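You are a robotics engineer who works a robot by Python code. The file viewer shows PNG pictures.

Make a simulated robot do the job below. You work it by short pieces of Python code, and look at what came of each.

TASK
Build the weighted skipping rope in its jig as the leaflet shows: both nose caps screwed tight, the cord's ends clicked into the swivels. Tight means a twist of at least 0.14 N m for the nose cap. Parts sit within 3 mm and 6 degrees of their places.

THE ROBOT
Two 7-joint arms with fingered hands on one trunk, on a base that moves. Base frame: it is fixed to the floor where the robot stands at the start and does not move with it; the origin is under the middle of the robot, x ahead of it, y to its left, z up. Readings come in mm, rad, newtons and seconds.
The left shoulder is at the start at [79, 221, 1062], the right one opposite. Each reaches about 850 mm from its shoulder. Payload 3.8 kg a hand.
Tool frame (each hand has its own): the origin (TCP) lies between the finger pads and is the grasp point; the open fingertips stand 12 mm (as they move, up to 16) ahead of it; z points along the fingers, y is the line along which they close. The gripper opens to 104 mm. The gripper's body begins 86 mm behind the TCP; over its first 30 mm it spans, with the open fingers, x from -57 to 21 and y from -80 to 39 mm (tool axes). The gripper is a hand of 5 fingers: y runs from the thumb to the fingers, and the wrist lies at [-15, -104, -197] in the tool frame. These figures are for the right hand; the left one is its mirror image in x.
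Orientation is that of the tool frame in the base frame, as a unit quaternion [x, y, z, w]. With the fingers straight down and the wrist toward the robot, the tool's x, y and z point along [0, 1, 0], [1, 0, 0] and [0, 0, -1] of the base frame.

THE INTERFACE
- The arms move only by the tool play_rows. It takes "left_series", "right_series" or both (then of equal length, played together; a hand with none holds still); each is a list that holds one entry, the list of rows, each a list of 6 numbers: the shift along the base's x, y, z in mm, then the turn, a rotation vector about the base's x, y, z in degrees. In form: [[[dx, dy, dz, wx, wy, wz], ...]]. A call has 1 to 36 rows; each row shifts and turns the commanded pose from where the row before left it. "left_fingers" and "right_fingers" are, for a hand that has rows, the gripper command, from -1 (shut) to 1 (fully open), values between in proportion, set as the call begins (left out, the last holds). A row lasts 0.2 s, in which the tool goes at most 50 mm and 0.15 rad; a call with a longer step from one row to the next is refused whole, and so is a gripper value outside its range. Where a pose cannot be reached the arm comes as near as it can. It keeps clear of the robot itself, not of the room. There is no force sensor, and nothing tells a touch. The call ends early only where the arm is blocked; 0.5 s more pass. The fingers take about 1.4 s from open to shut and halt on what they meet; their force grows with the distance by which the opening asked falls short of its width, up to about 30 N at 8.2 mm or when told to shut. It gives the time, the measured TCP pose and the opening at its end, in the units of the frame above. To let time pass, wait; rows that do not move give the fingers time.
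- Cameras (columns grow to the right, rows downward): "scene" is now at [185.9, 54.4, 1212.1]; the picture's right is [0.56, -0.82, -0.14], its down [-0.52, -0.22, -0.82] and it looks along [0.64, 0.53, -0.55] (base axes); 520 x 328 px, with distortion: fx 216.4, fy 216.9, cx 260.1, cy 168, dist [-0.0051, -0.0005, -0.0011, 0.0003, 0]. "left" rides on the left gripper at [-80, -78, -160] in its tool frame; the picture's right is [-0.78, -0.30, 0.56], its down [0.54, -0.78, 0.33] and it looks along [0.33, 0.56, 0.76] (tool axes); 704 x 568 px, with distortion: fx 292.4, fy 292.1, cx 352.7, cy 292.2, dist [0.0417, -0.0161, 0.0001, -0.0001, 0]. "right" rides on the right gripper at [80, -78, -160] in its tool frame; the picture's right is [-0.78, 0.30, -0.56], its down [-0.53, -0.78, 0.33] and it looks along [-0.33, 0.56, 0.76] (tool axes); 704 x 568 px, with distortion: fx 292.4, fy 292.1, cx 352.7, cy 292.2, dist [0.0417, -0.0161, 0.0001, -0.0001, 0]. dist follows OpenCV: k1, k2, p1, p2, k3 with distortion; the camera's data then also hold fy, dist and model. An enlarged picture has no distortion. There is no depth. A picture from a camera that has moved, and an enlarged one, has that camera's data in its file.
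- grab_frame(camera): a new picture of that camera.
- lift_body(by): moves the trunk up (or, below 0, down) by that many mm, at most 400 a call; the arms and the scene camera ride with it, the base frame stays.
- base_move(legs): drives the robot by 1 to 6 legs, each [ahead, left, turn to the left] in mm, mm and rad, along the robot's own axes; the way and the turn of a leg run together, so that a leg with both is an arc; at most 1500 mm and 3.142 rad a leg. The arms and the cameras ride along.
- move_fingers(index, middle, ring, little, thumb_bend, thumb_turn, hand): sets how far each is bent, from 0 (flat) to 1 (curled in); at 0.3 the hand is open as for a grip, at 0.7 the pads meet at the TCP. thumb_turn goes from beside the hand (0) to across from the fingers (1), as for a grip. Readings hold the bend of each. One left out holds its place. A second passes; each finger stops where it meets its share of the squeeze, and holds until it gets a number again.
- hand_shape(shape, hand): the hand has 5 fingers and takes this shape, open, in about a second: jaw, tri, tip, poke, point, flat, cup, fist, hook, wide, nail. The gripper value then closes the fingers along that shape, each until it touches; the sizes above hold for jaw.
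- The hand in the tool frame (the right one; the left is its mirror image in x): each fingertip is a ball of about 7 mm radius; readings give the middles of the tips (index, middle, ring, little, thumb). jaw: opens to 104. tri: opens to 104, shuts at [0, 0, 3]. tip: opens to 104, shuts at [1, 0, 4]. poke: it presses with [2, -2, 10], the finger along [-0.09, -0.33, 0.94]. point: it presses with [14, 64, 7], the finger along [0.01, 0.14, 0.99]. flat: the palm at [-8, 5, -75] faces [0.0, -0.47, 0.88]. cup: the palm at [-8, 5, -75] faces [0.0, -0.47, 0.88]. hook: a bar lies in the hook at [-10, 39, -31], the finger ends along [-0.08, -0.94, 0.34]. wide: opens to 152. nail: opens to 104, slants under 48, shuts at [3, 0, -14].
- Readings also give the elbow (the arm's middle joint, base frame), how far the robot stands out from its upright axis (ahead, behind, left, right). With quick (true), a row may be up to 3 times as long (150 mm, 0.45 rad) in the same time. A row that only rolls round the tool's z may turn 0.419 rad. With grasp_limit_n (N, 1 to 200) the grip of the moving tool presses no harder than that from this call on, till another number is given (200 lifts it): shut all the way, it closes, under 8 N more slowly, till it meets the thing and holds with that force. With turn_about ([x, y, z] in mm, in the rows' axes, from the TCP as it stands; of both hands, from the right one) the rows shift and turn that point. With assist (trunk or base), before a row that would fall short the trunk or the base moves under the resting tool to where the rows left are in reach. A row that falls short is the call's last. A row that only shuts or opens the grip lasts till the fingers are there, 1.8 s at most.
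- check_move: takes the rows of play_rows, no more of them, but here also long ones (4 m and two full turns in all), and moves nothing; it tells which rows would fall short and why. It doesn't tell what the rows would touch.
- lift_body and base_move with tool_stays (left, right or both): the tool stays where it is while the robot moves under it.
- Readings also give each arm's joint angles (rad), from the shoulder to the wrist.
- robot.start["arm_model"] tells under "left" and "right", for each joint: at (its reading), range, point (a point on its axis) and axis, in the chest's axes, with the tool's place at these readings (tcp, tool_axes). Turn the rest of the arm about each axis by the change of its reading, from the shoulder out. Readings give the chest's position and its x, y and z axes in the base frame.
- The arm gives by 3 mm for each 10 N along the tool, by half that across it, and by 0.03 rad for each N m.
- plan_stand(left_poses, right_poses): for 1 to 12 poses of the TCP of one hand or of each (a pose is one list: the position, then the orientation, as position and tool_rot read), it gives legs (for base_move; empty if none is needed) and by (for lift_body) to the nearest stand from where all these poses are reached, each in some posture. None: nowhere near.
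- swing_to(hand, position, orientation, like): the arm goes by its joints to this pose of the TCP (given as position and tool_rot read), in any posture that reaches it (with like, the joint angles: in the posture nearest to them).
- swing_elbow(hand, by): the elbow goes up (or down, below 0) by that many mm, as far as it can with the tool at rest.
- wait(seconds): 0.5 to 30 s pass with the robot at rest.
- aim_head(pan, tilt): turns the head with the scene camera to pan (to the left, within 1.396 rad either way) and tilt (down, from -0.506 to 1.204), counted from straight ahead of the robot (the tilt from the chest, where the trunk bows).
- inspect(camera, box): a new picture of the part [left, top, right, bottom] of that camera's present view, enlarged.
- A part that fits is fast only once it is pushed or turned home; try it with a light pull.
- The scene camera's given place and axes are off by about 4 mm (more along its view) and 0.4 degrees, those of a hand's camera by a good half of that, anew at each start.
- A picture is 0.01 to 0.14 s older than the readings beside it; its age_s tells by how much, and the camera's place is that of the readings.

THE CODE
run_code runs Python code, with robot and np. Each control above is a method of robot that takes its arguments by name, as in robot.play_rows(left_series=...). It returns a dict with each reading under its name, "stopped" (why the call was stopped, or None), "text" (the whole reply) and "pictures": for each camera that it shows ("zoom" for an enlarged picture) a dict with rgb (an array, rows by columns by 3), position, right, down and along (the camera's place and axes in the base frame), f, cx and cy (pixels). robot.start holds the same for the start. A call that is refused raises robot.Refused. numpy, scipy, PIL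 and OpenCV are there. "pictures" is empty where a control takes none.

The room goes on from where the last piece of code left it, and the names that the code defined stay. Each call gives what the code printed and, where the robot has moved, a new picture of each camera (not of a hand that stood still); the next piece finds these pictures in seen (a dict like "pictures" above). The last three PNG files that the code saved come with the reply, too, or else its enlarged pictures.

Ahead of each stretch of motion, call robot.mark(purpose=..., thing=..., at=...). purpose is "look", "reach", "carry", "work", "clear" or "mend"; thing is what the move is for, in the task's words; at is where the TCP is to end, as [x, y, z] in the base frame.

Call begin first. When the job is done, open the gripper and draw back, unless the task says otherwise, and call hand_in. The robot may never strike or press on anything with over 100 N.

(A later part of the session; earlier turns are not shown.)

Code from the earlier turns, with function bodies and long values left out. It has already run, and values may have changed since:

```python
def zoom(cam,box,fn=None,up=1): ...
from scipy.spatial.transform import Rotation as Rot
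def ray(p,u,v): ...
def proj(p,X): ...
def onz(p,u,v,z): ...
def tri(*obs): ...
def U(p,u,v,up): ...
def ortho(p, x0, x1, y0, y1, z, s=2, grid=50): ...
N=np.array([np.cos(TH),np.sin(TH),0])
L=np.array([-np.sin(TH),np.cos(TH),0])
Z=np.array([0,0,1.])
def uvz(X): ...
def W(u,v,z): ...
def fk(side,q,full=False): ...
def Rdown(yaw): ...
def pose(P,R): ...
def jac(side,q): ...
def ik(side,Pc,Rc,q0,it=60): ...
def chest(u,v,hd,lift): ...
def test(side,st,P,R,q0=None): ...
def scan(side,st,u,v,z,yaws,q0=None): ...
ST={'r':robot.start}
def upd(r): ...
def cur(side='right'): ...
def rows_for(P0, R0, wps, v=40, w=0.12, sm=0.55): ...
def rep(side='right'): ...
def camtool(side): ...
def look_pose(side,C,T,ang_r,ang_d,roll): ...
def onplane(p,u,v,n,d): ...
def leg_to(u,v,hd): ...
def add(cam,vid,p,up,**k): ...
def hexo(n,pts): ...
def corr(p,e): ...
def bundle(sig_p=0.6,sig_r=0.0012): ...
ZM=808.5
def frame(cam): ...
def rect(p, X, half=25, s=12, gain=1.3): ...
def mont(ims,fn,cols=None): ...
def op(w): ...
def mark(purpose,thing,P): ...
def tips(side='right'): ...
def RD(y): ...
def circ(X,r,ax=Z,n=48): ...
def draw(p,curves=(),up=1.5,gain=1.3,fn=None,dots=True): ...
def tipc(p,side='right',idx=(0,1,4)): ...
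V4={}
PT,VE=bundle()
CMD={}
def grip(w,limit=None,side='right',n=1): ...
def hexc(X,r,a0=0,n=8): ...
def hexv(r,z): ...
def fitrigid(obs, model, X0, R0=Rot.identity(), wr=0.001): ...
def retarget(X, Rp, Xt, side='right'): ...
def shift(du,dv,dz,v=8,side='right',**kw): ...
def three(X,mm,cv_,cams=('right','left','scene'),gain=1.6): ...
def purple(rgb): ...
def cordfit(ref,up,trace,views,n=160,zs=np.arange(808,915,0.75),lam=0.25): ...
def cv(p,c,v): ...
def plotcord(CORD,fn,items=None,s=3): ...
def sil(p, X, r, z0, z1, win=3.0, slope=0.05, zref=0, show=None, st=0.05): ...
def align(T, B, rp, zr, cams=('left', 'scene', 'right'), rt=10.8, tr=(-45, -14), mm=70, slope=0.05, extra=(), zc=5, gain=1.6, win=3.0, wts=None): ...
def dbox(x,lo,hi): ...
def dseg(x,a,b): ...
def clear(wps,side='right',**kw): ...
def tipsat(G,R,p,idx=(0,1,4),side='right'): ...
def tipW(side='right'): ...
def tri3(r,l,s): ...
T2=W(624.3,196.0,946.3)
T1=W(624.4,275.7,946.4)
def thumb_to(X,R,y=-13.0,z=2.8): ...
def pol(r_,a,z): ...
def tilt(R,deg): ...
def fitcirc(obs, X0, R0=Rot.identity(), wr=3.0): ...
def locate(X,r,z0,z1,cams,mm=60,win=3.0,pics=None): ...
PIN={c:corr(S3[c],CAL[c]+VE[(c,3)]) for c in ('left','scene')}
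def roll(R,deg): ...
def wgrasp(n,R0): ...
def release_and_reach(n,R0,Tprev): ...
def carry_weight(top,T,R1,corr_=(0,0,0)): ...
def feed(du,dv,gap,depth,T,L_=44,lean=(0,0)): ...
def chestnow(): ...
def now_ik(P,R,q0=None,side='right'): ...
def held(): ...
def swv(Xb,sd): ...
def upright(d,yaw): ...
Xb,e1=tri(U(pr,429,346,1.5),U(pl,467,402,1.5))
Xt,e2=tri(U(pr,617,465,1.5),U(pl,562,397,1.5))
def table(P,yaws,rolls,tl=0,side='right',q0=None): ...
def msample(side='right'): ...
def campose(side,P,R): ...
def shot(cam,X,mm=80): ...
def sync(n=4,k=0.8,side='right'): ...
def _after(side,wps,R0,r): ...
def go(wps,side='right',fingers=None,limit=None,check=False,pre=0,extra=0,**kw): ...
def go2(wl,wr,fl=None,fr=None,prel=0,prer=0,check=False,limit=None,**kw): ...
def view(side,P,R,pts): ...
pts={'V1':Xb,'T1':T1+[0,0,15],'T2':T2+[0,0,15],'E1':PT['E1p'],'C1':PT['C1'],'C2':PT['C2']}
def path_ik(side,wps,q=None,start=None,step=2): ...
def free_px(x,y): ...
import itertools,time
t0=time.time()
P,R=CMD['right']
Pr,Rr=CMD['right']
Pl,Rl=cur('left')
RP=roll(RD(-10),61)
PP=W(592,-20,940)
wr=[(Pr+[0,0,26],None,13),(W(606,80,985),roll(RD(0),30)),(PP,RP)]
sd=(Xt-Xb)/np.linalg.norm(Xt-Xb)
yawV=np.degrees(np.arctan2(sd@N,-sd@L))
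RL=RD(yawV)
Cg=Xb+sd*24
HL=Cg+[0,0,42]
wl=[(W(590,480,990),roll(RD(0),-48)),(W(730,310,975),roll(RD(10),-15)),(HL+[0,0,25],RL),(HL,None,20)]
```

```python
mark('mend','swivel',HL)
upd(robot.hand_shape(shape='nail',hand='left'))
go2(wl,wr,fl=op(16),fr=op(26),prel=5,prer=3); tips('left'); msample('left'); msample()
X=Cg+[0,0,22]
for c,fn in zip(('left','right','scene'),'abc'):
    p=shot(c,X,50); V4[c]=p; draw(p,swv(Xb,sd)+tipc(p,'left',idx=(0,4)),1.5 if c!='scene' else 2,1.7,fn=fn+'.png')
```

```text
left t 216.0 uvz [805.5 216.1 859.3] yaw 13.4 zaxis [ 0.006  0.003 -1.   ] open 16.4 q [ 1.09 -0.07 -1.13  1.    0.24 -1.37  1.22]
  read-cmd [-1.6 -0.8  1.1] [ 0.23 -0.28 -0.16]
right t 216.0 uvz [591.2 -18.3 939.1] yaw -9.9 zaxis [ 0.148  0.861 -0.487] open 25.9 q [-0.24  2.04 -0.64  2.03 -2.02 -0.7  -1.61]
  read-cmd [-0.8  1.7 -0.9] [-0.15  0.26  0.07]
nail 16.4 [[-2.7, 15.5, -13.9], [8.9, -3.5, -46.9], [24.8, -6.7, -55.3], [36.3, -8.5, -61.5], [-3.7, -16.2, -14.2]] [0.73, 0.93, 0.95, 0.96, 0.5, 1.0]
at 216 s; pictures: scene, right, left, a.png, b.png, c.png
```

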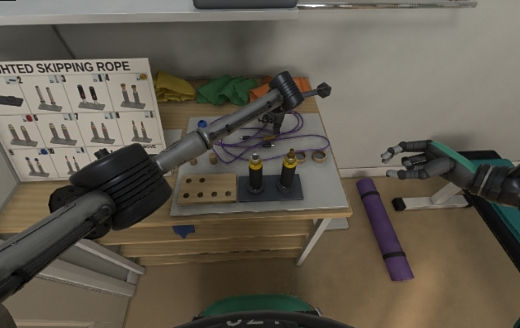

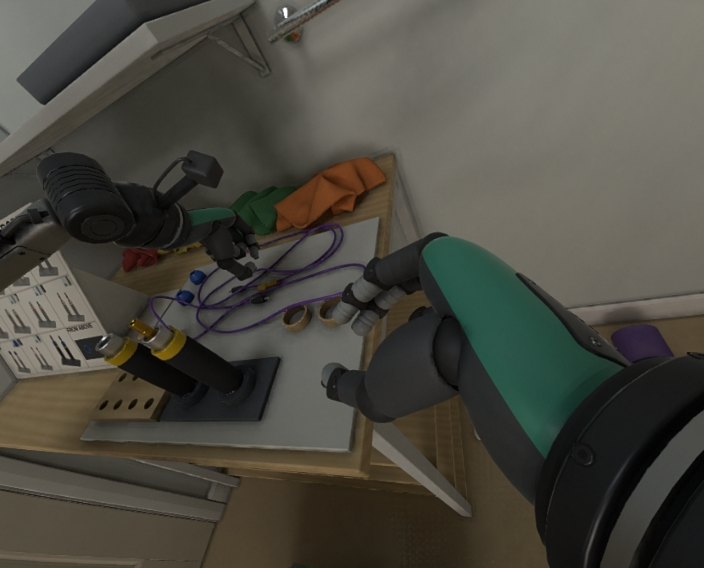

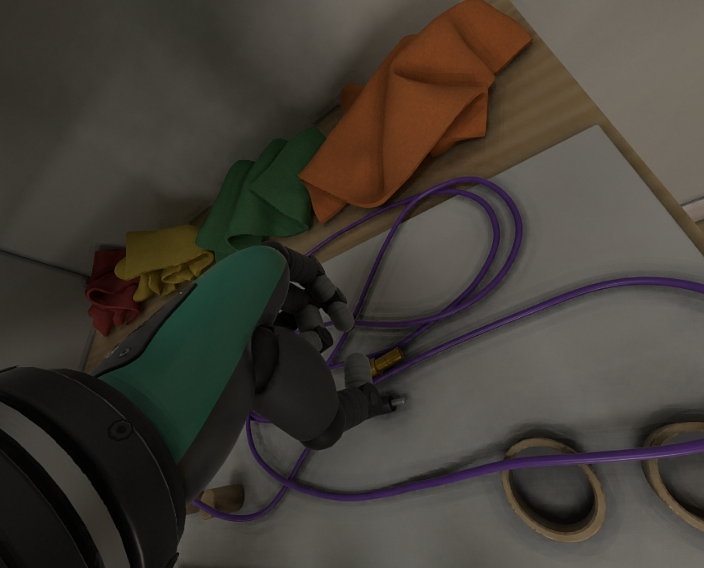

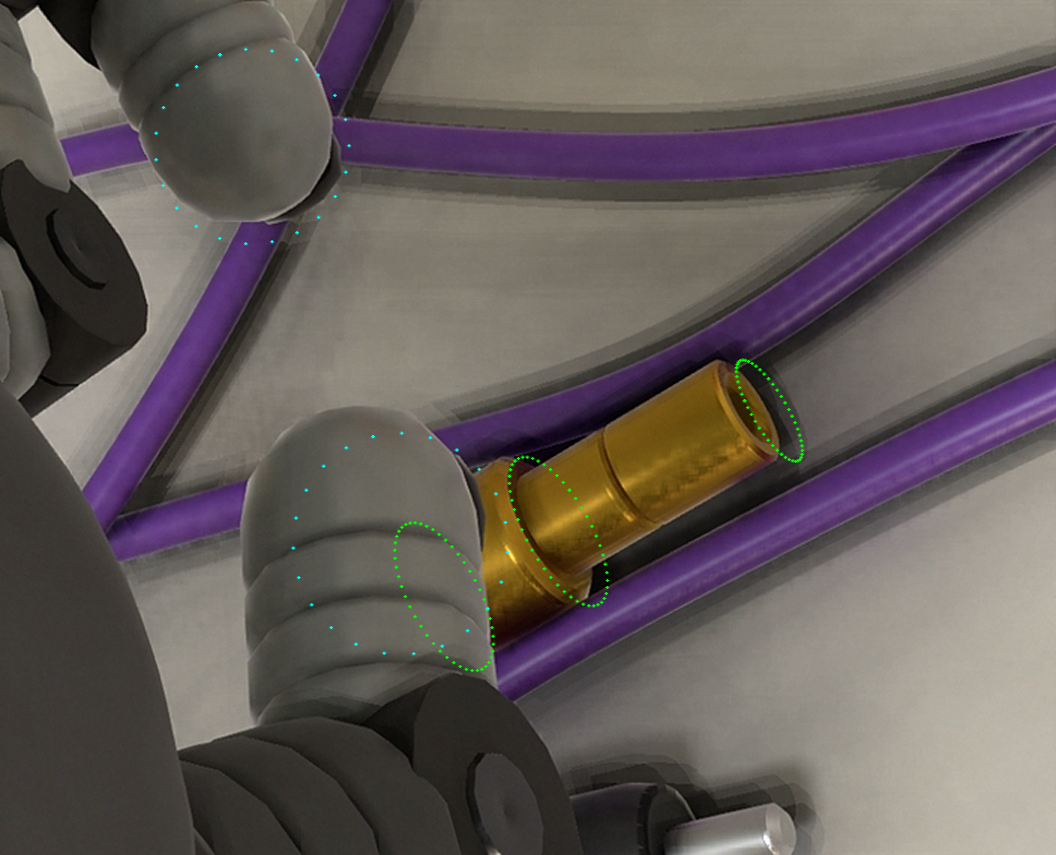

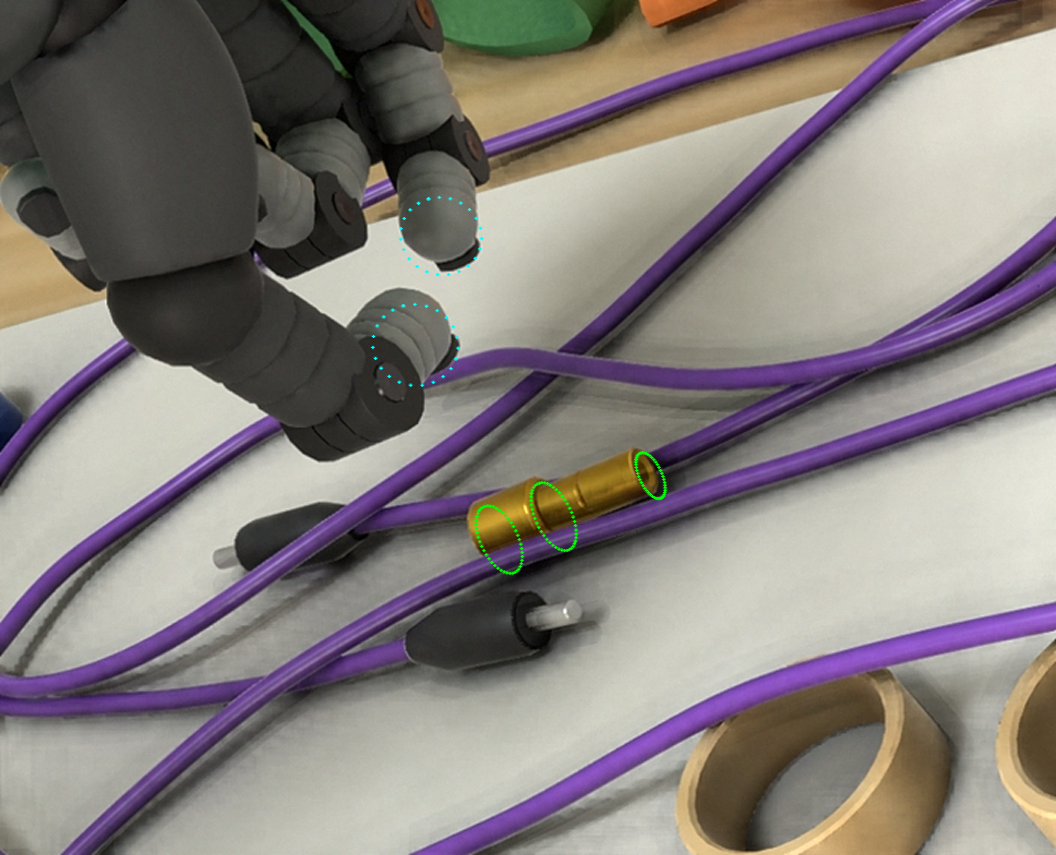

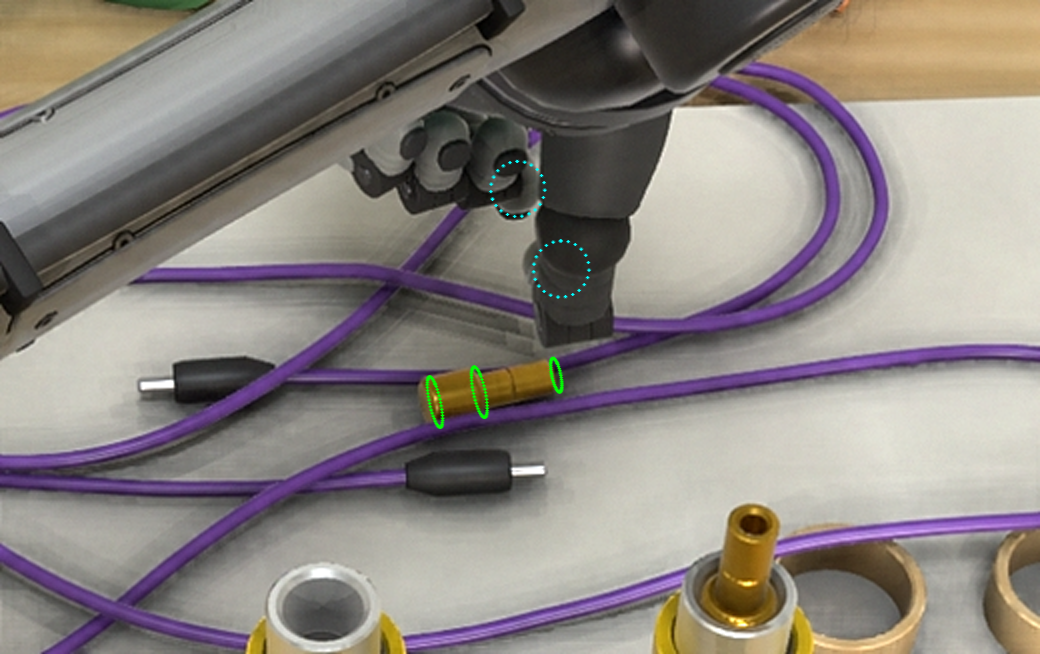

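```python
holes=[np.r_[PT[n][:2],825.2] for n in ('W1','W2','W3','W4','H1','H2')]
cv_=[(circ(T1,11),1),(circ(T2,11),1)]+[circ(h,7.5) for h in holes]
p1=shot('right',(T1+T2)/2+[0,0,5],60); draw(p1,cv_,1.5,1.6,fn='a.png')
p2=shot('right',W(620,390,825),90); draw(p2,cv_,1.5,1.6,fn='b.png')
p3=shot('scene',(T1+T2)/2+[0,0,5],60); draw(p3,cv_,2,1.6,fn='c.png')
print(ST['r']['chest position'],ST['r']['chest axes'])
```

```text
[127.2, 325.1, 1208.5] [[0.9727, 0.2164, -0.0832], [-0.2172, 0.9761, 0.0002], [0.0813, 0.0179, 0.9965]]
at 216 s; pictures: a.png, b.png, c.png
```

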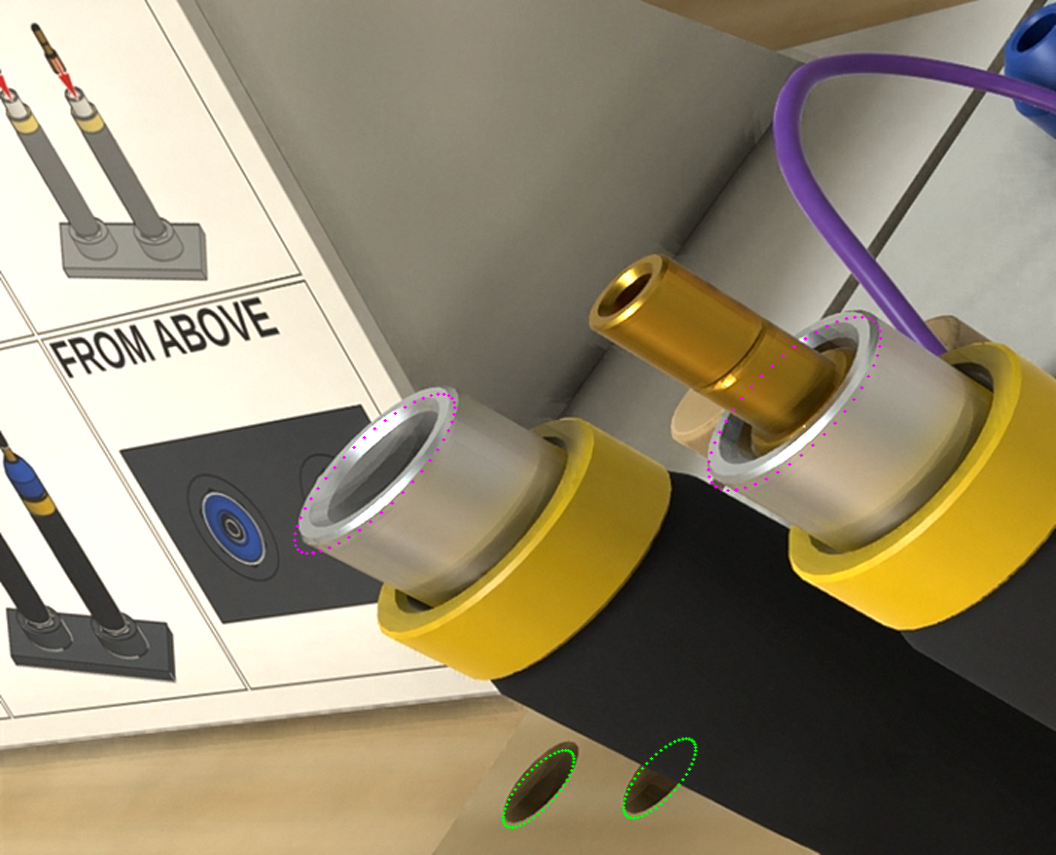

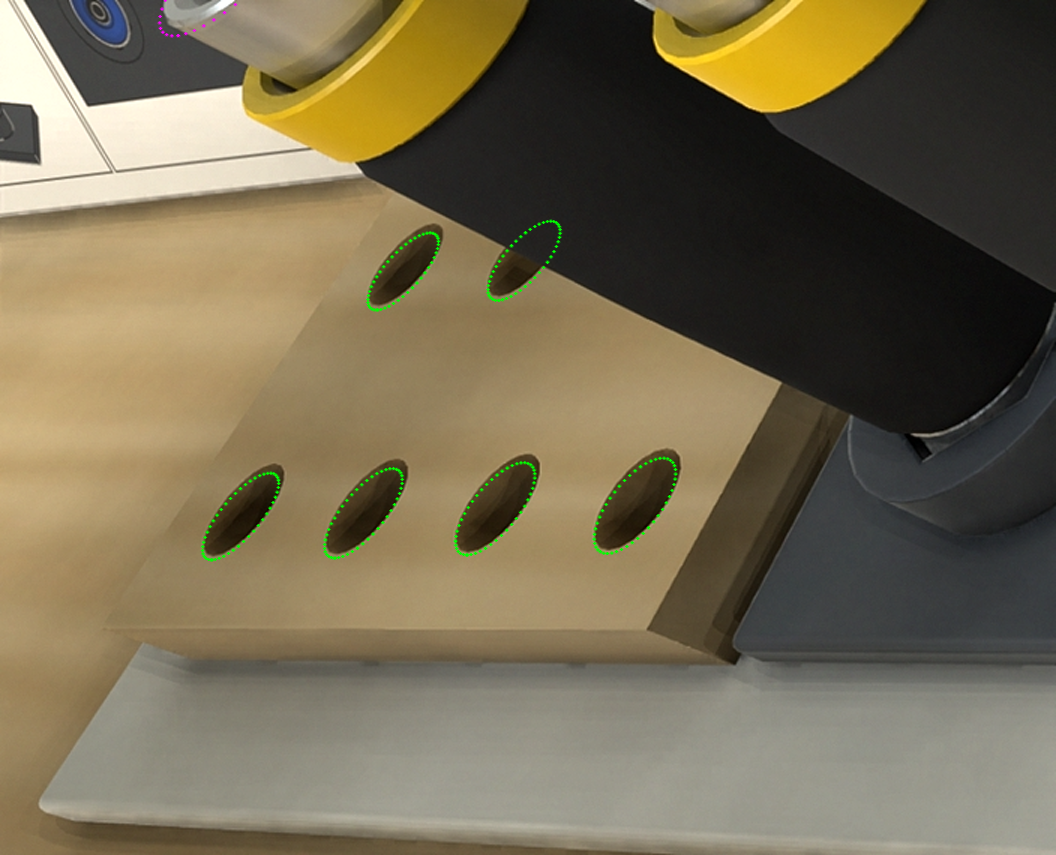

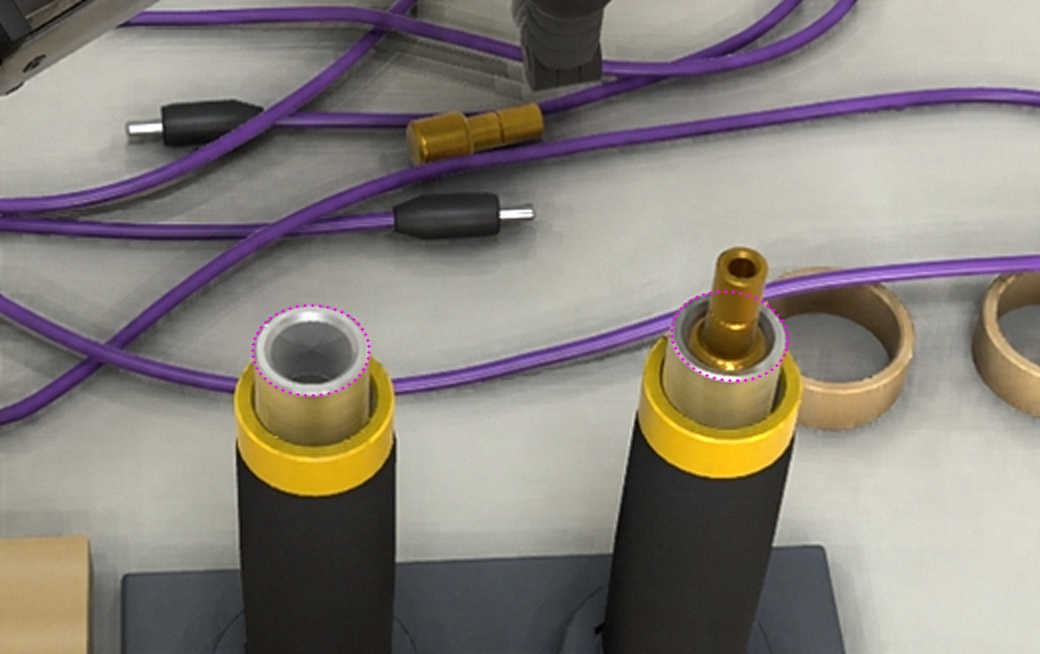

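```python
def pin_from(p,dx=0,dy=0,up=1.5):
    # turn the camera so that predictions move by (dx,dy) drawn pixels
    rv=(-dx/up/p['f'])*p['down']+(dy/up/p['f'])*p['right']; Rr=Rot.from_rotvec(rv)
    return dict(position=np.array(p['position']),**{k:Rr.apply(p[k]) for k in ('right','down','along')})
a=proj(p1,T1); pn=pin_from(p1,1.5,-4.5); q=dict(p1); q.update(pn); print((proj(q,T1)-a)*1.5)
PIN['right']=pn
tp=tipW('left'); X=(tp[0]+tp[4])/2-[0,0,12]
for c,fn in zip(('left','right','scene'),'abc'):
    p=shot(c,X,55); V4[c]=p; draw(p,[],1.5 if c!='scene' else 2,2.2,fn=fn+'.png')
```

```text
[ 3.17091455 -4.83782681]
at 216 s; pictures: a.png, b.png, c.png
```

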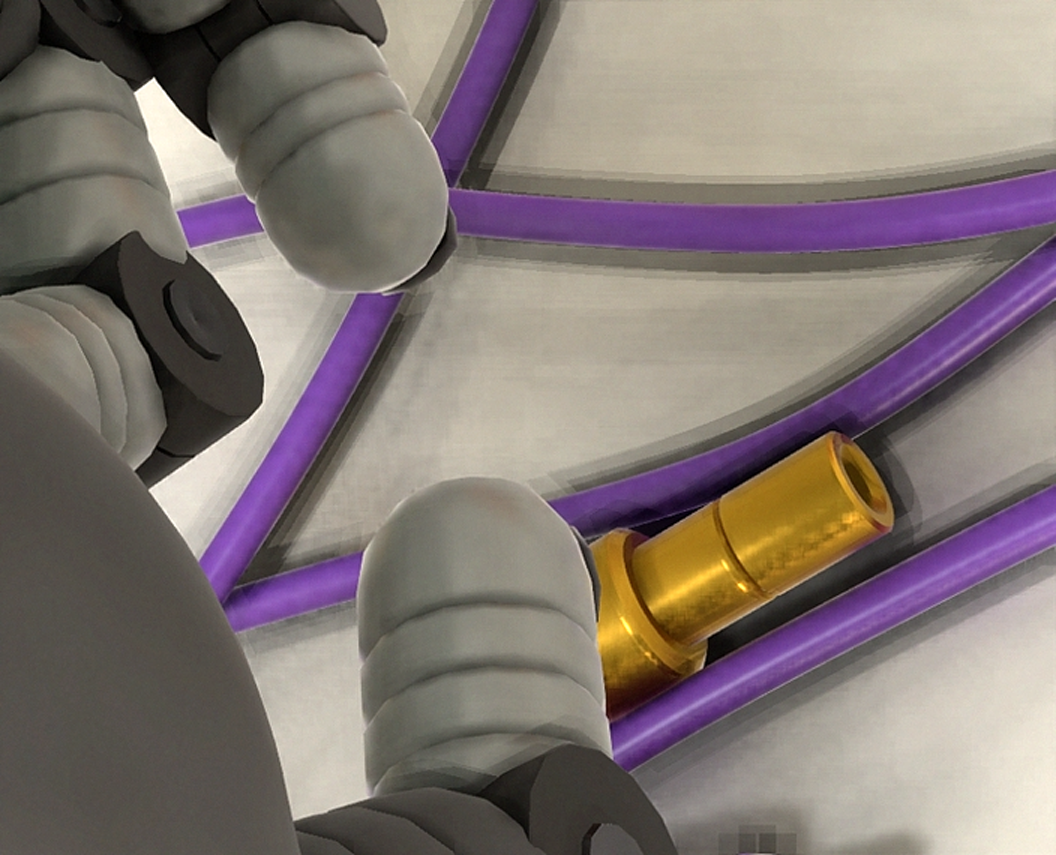

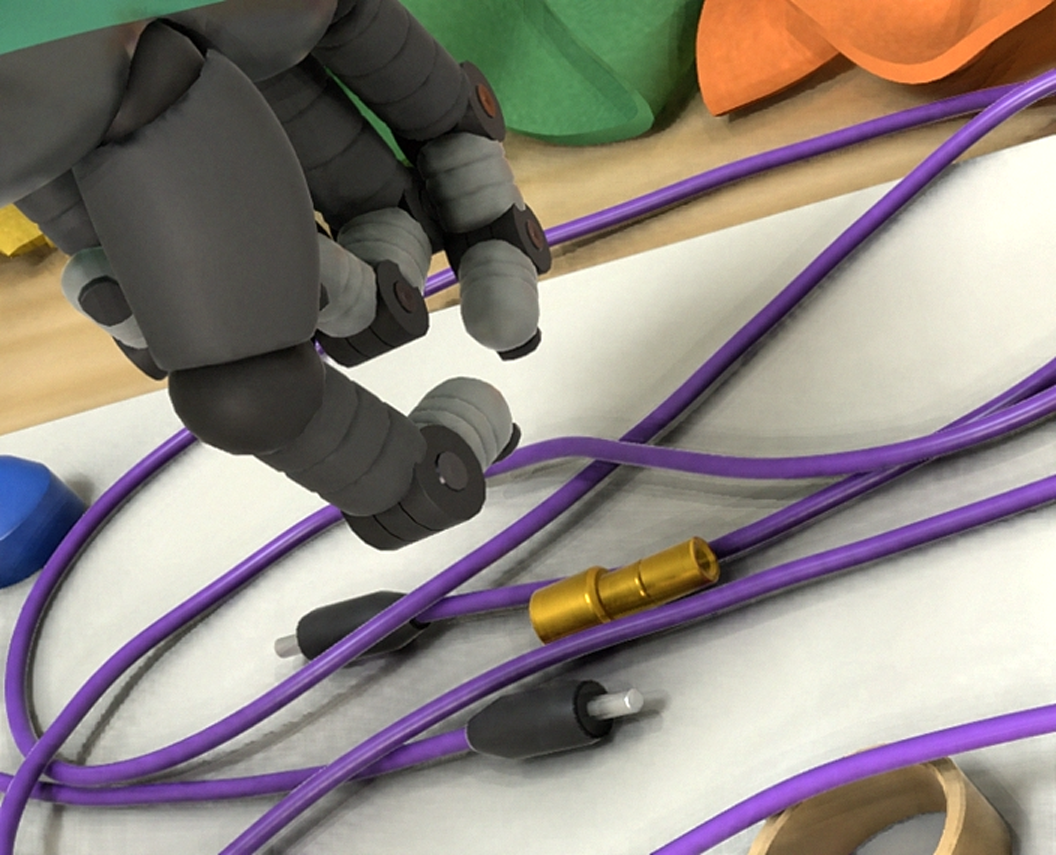

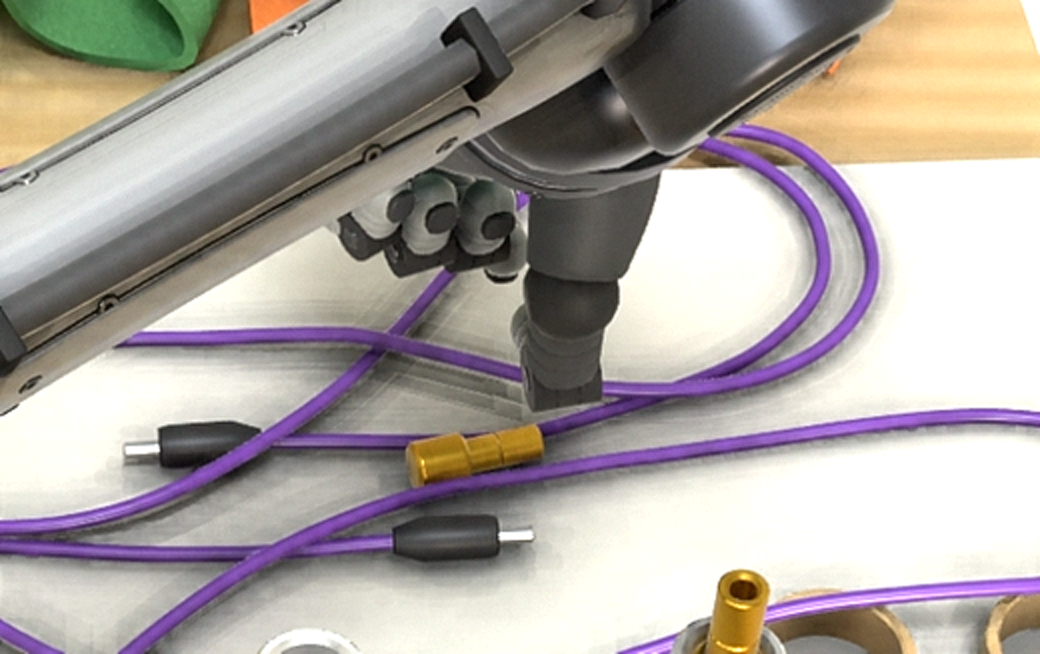

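```python
pl,pr,ps=V4['left'],V4['right'],V4['scene']
def T3(l,r,s):
    o=[U(p,*q,up) for p,q,up in ((V4['left'],l,1.5),(V4['right'],r,1.5),(V4['scene'],s,2)) if q is not None]; return tri(*o)
P,R=CMD['left']
for n,l,r,s in [('socket',(861,483),(703,561),(541,442)),('socket rs',None,(703,561),(541,442)),('base',None,(541,616),(413,464)),('E2pin',None,(634,700),(533,535)),('E1pin',None,(277,648),(123,452)),
                ('index',(350,200),(501,313),(505,250)),('index rs',None,(501,313),(505,250)),('thumb',(478,595),(470,418),(541,330)),('nail i',(425,268),(520,350),(502,280)),('nail t',(585,560),(516,434),None)]:
    X,e=T3(l,r,s); print(n,uvz(X)-[0,0,ZM],e,'tool',R.inv().apply(X-P).round(1))
print(uvz(P)-[0,0,ZM]); tips('left')
```

```text
socket [809.2 207.1   8.5] [0.7, 0.3, 0.8] tool [-10.1  -0.2  41.2]
socket rs [808.3 206.7   9. ] [0.3, 0.3] tool [-10.3  -1.2  40.7]
base [800.8 242.   10.4] [0.6, 0.6] tool [25.8 -0.2 39.3]
E2pin [776.2 211.6   7.2] [0.5, 0.5] tool [  2.  -31.2  42.5]
E1pin [811.6 320.    7.6] [0.8, 0.8] tool [99.1 28.6 42.1]
index [823.6 218.3  64.5] [0.6, 0.2, 0.7] tool [ -2.6  16.5 -14.8]
index rs [823.1 218.   64.5] [0.4, 0.4] tool [ -2.7  15.9 -14.8]
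thumb [793.6 211.6  64.6] [0.2, 0.7, 0.8] tool [ -2.1 -14.3 -14.9]
nail i [820.7 218.4  56.8] [0.4, 0.9, 0.7] tool [-1.8 13.6 -7.1]
nail t [795.8 207.2  58.2] [0.1, 0.1] tool [ -6.9 -13.2  -8.5]
[807.  217.   49.7]
nail 16.4 [[-2.7, 15.5, -13.9], [8.9, -3.5, -46.9], [24.8, -6.7, -55.3], [36.3, -8.5, -61.5], [-3.7, -16.2, -14.2]] [0.73, 0.93, 0.95, 0.96, 0.5, 1.0]
at 216 s; pictures: none, as the robot has not moved
```

```python
Xb=W(800.8,242,ZM+8.9); Xt=W(808.9,207,ZM+8.7); sd=(Xt-Xb)/np.linalg.norm(Xt-Xb)
P,R=CMD['left']; Rl=RD(13)
E=W(797.3,266,822.6)
mark('mend','swivel',Xb+sd*27+[0,0,4.5])
upd(robot.hand_shape(shape='tip',hand='left'))
wp=[(W(798,264,857),Rl,14),(E+[0,0,18],None,9),(E,None,7)]
go(wp,side='left',fingers=op(2),pre=2); tips('left'); msample('left')
for c,fn in zip(('left','right','scene'),'abc'):
    p=shot(c,W(800,248,818),55); V4[c]=p; draw(p,swv(Xb,sd)+tipc(p,'left',idx=(0,4)),1.5 if c!='scene' else 2,1.9,fn=fn+'.png')
```

```text
left t 223.2 uvz [796.8 264.9 823.8] yaw 12.9 zaxis [-0.003  0.    -1.   ] open 0.1 q [ 1.03  0.1  -1.2   1.16  0.29 -1.33  1.25]
  read-cmd [-0.5 -1.1  1.2] [-0.04  0.16 -0.11]
tip 0.1 [[-2.9, -5.3, 0.8], [8.7, -4.4, -48.2], [25.2, -7.0, -54.8], [35.8, -8.3, -62.3], [6.7, 0.3, 1.1]] [0.72, 0.94, 0.96, 0.97, 0.7, 1.0]
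at 228 s; pictures: scene, left, a.png, b.png, c.png
```

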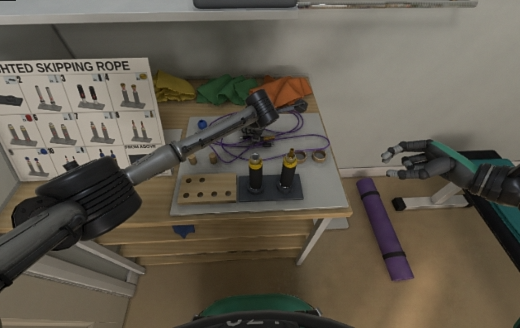

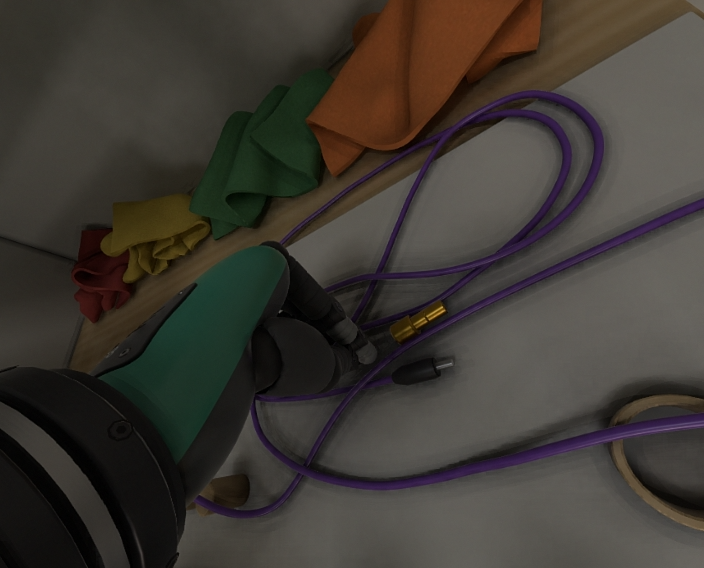

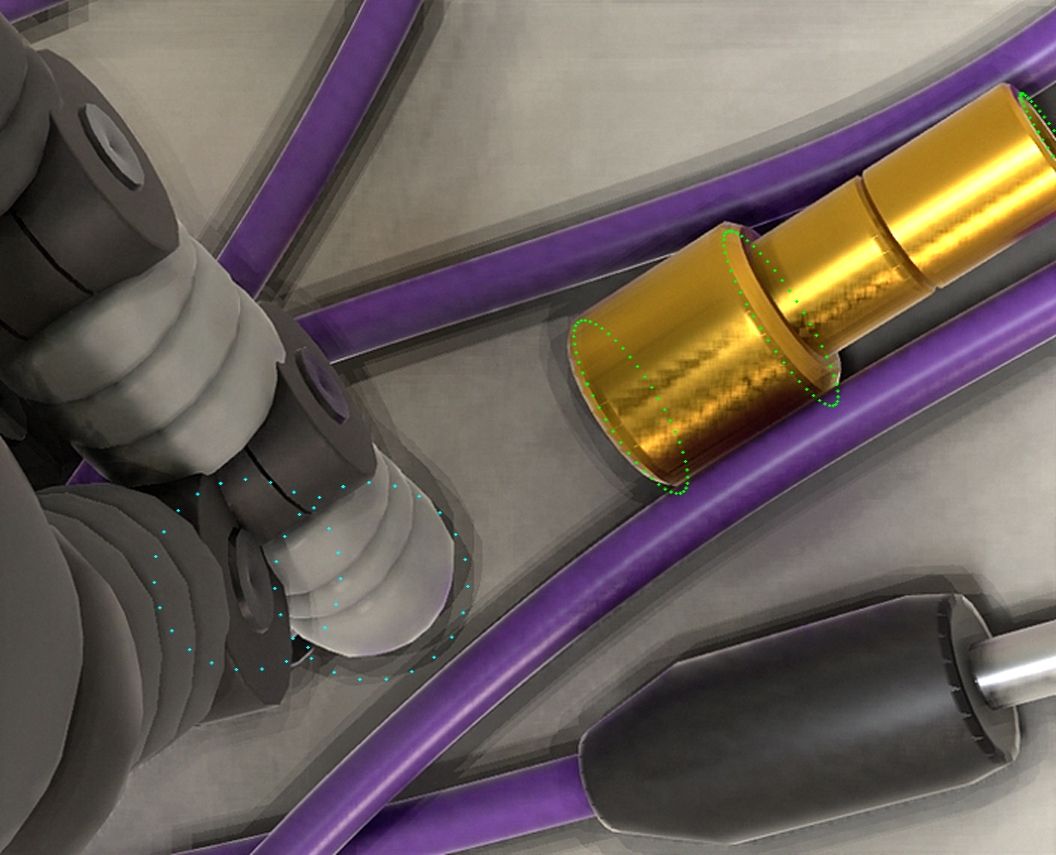

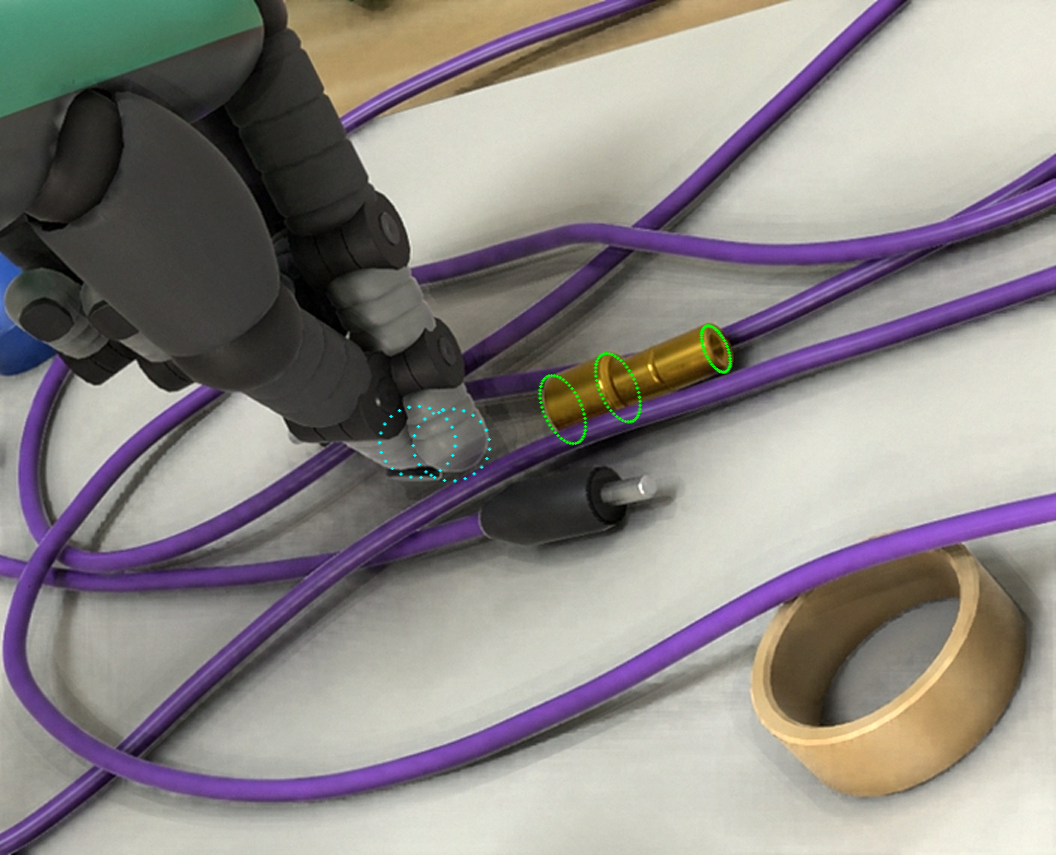

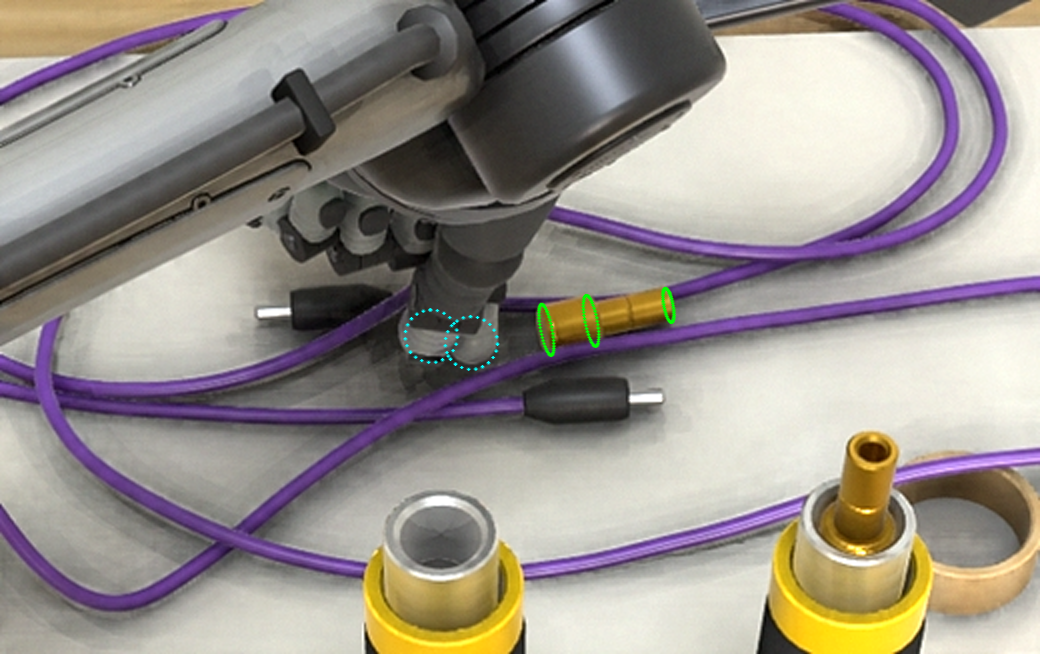

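```python
P,R=CMD['left']
go([(P+W(-1.5,0,-0.6),None,1)],side='left',fingers=op(21),extra=2); tips('left'); msample('left')
for c,fn in zip(('left','right','scene'),'abc'):
    p=shot(c,W(800,248,818),55); V4[c]=p; draw(p,swv(Xb,sd)+tipc(p,'left',idx=(0,4)),1.5 if c!='scene' else 2,1.9,fn=fn+'.png')
```

```text
left t 232.4 uvz [794.6 264.8 822. ] yaw 12.9 zaxis [-0.003  0.    -1.   ] open 19.7 q [ 1.03  0.11 -1.2   1.17  0.28 -1.34  1.26]
  read-cmd [-1.2 -1.2  0. ] [-0.04  0.16 -0.11]
tip 19.7 [[0.7, 17.3, 3.7], [9.1, -4.2, -46.4], [25.2, -7.0, -54.8], [35.4, -8.2, -62.1], [0.0, -18.7, 3.1]] [0.61, 0.93, 0.95, 0.96, 0.62, 1.0]
at 232 s; pictures: scene, left, a.png, b.png, c.png
```

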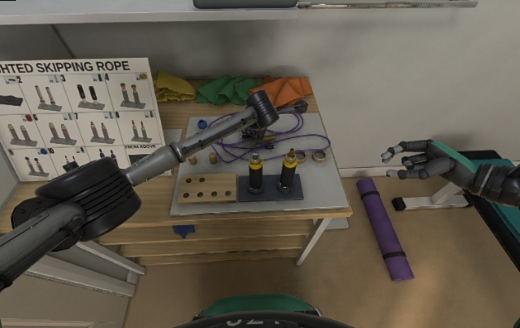

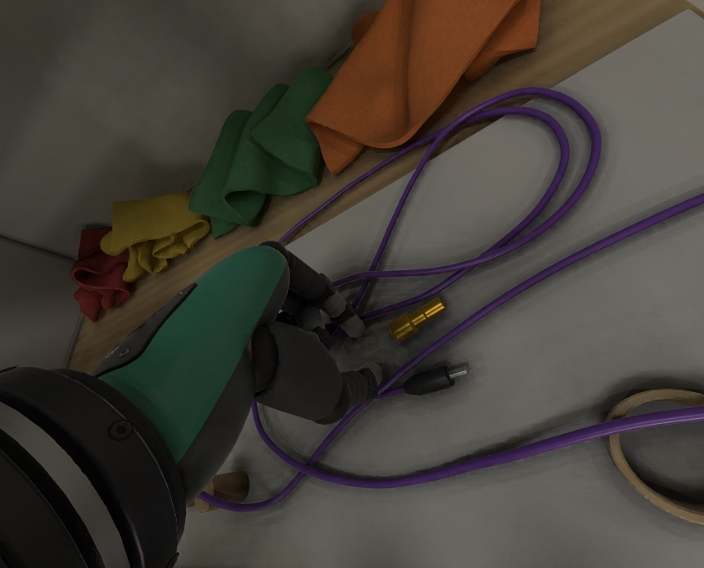

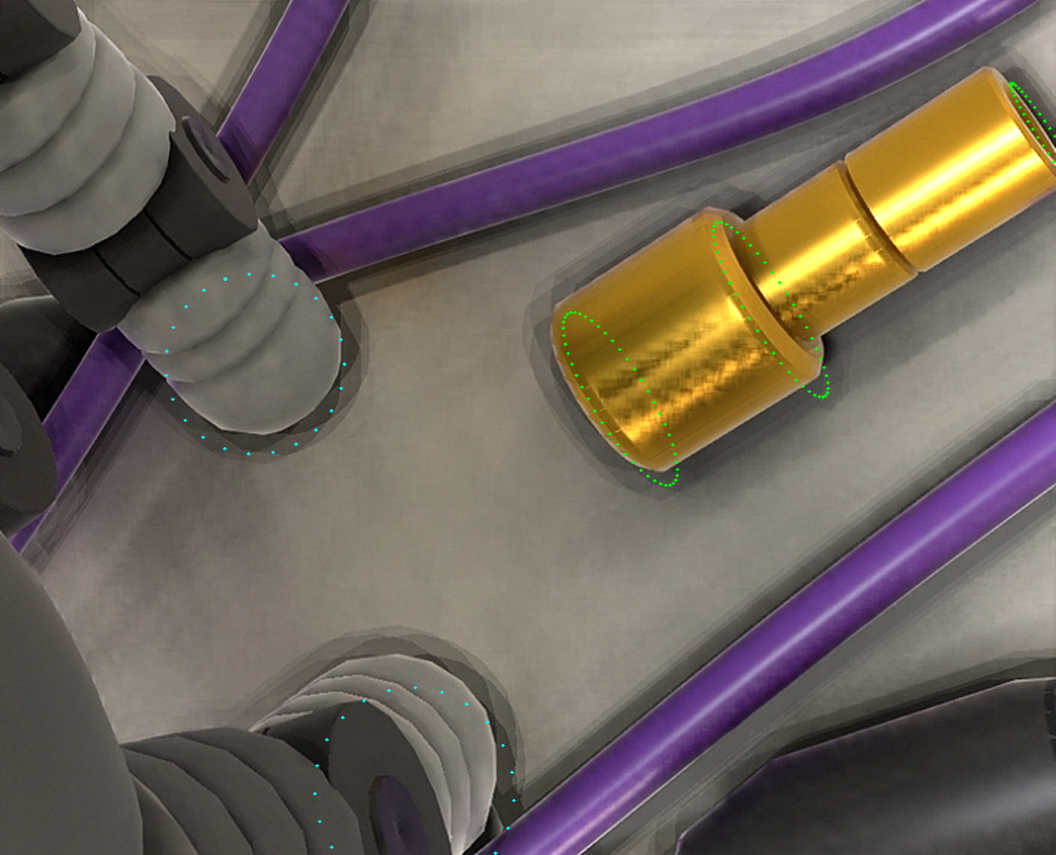

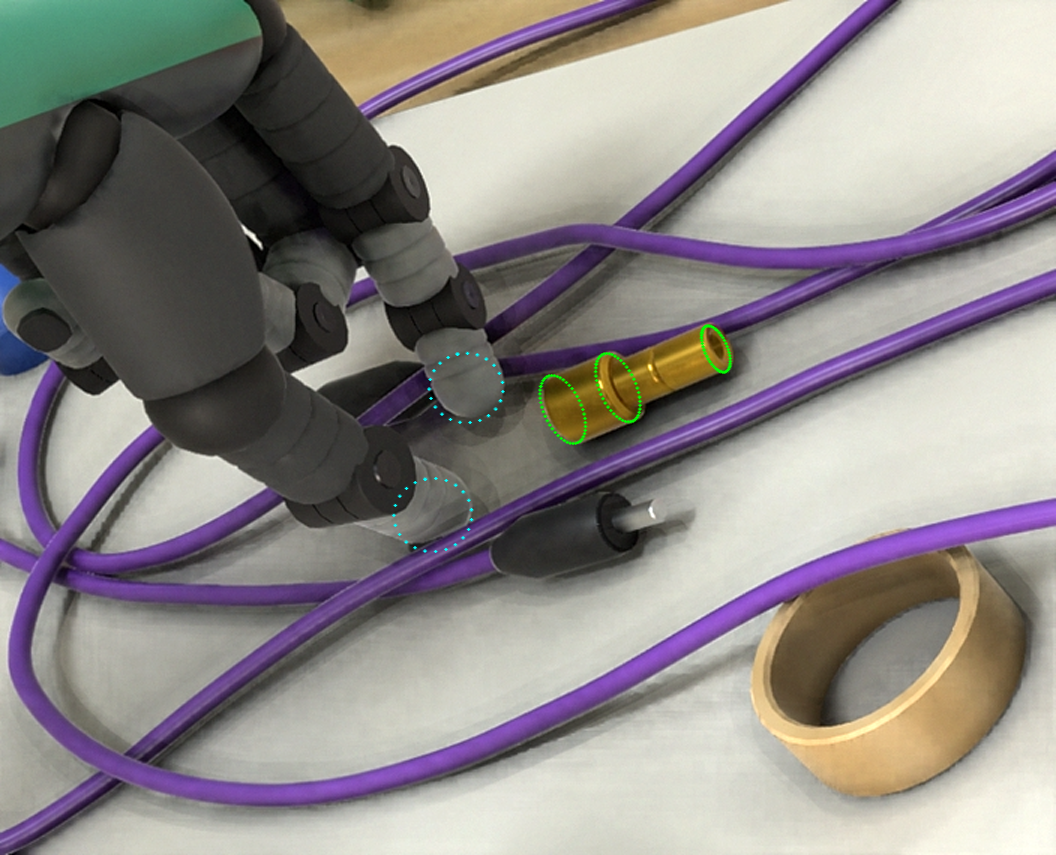

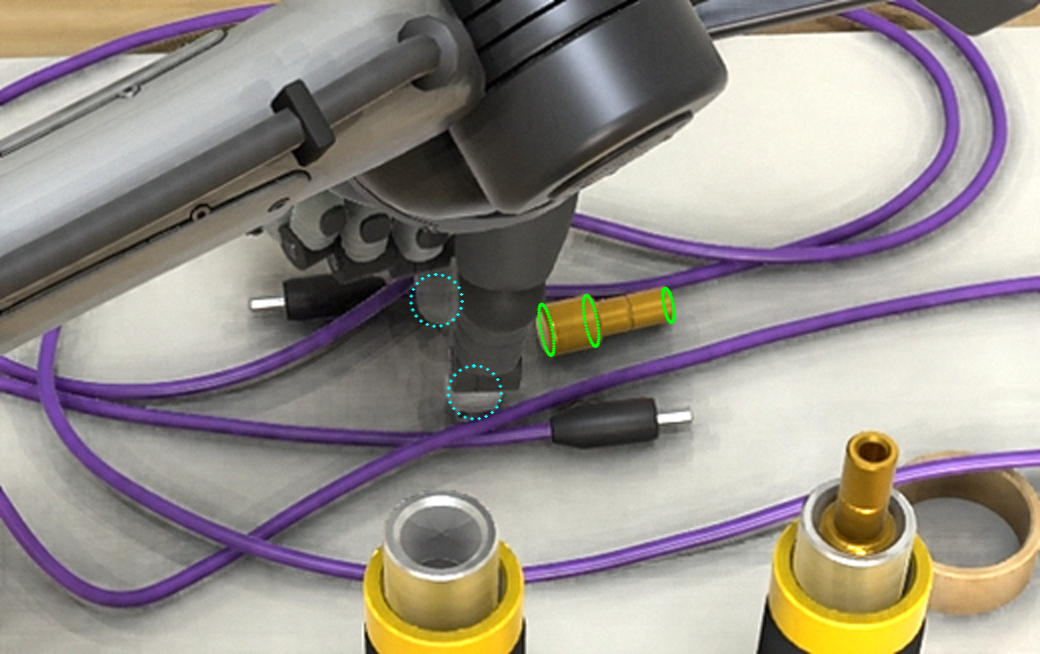

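```python
ti,e=T3((255,348),(468,385),None); print('index',uvz(ti)-[0,0,ZM],e)
tt,e=T3((388,762),(433,508),(473,391)); print('thumb',uvz(tt)-[0,0,ZM],e)
A_,e=T3((610,389),(563,409),(547,329)); print('base',uvz(A_)-[0,0,ZM],e)
B_,e=T3((882,216),(651,372),(630,313)); print('groove',uvz(B_)-[0,0,ZM],e)
sd=B_-A_; sd[2]=0; sd/=np.linalg.norm(sd); n_=np.cross(Z,sd); print('yaw',np.degrees(np.arctan2(sd@N,-sd@L)),uvz(n_*100))
print('sides',(ti-A_)@n_-6.6,(tt-A_)@n_+7.6,'along',(ti-A_)@sd,(tt-A_)@sd)
```

```text
index [813.8 270.8   9.3] [0.2, 0.2]
thumb [779.3 262.7  10.2] [1.0, 0.2, 1.1]
base [801.3 241.3   8.9] [0.6, 0.3, 0.5]
groove [805.2 218.8  10.7] [1.6, 1.3, 1.0]
yaw 9.639143473393938 [98.6 16.7 -0. ]
sides 10.601378568672194 -10.55319547306968 along -26.95575217531918 -24.79841716958002
at 232 s; pictures: none, as the robot has not moved
```

```python
P,R=CMD['left']; sd=W(np.sin(np.radians(12.5)),-np.cos(np.radians(12.5)),0)
G=P+sd*52+[0,0,-0.4]
go([(G,None,11)],side='left'); tips('left'); msample('left')
for c,fn in zip(('left','right','scene'),'abc'):
    p=shot(c,W(805,222,818),40); V4[c]=p; draw(p,swv(Xb,(Xt-Xb)/np.linalg.norm(Xt-Xb)),1.5 if c!='scene' else 2,1.9,fn=fn+'.png')
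```

```text
left t 234.1 uvz [806.9 215.2 822.7] yaw 12.9 zaxis [ 0.  0. -1.] open 19.6 q [ 1.12 -0.08 -1.28  0.9   0.34 -1.26  1.29]
  read-cmd [-0.2 -0.   1.1] [ 0.    0.   -0.11]
tip 19.6 [[0.7, 17.3, 3.7], [9.1, -4.2, -46.4], [24.9, -6.7, -54.8], [35.4, -8.2, -62.1], [0.0, -18.7, 3.1]] [0.61, 0.93, 0.95, 0.96, 0.62, 1.0]
at 234 s; pictures: scene, left, a.png, b.png, c.png
```

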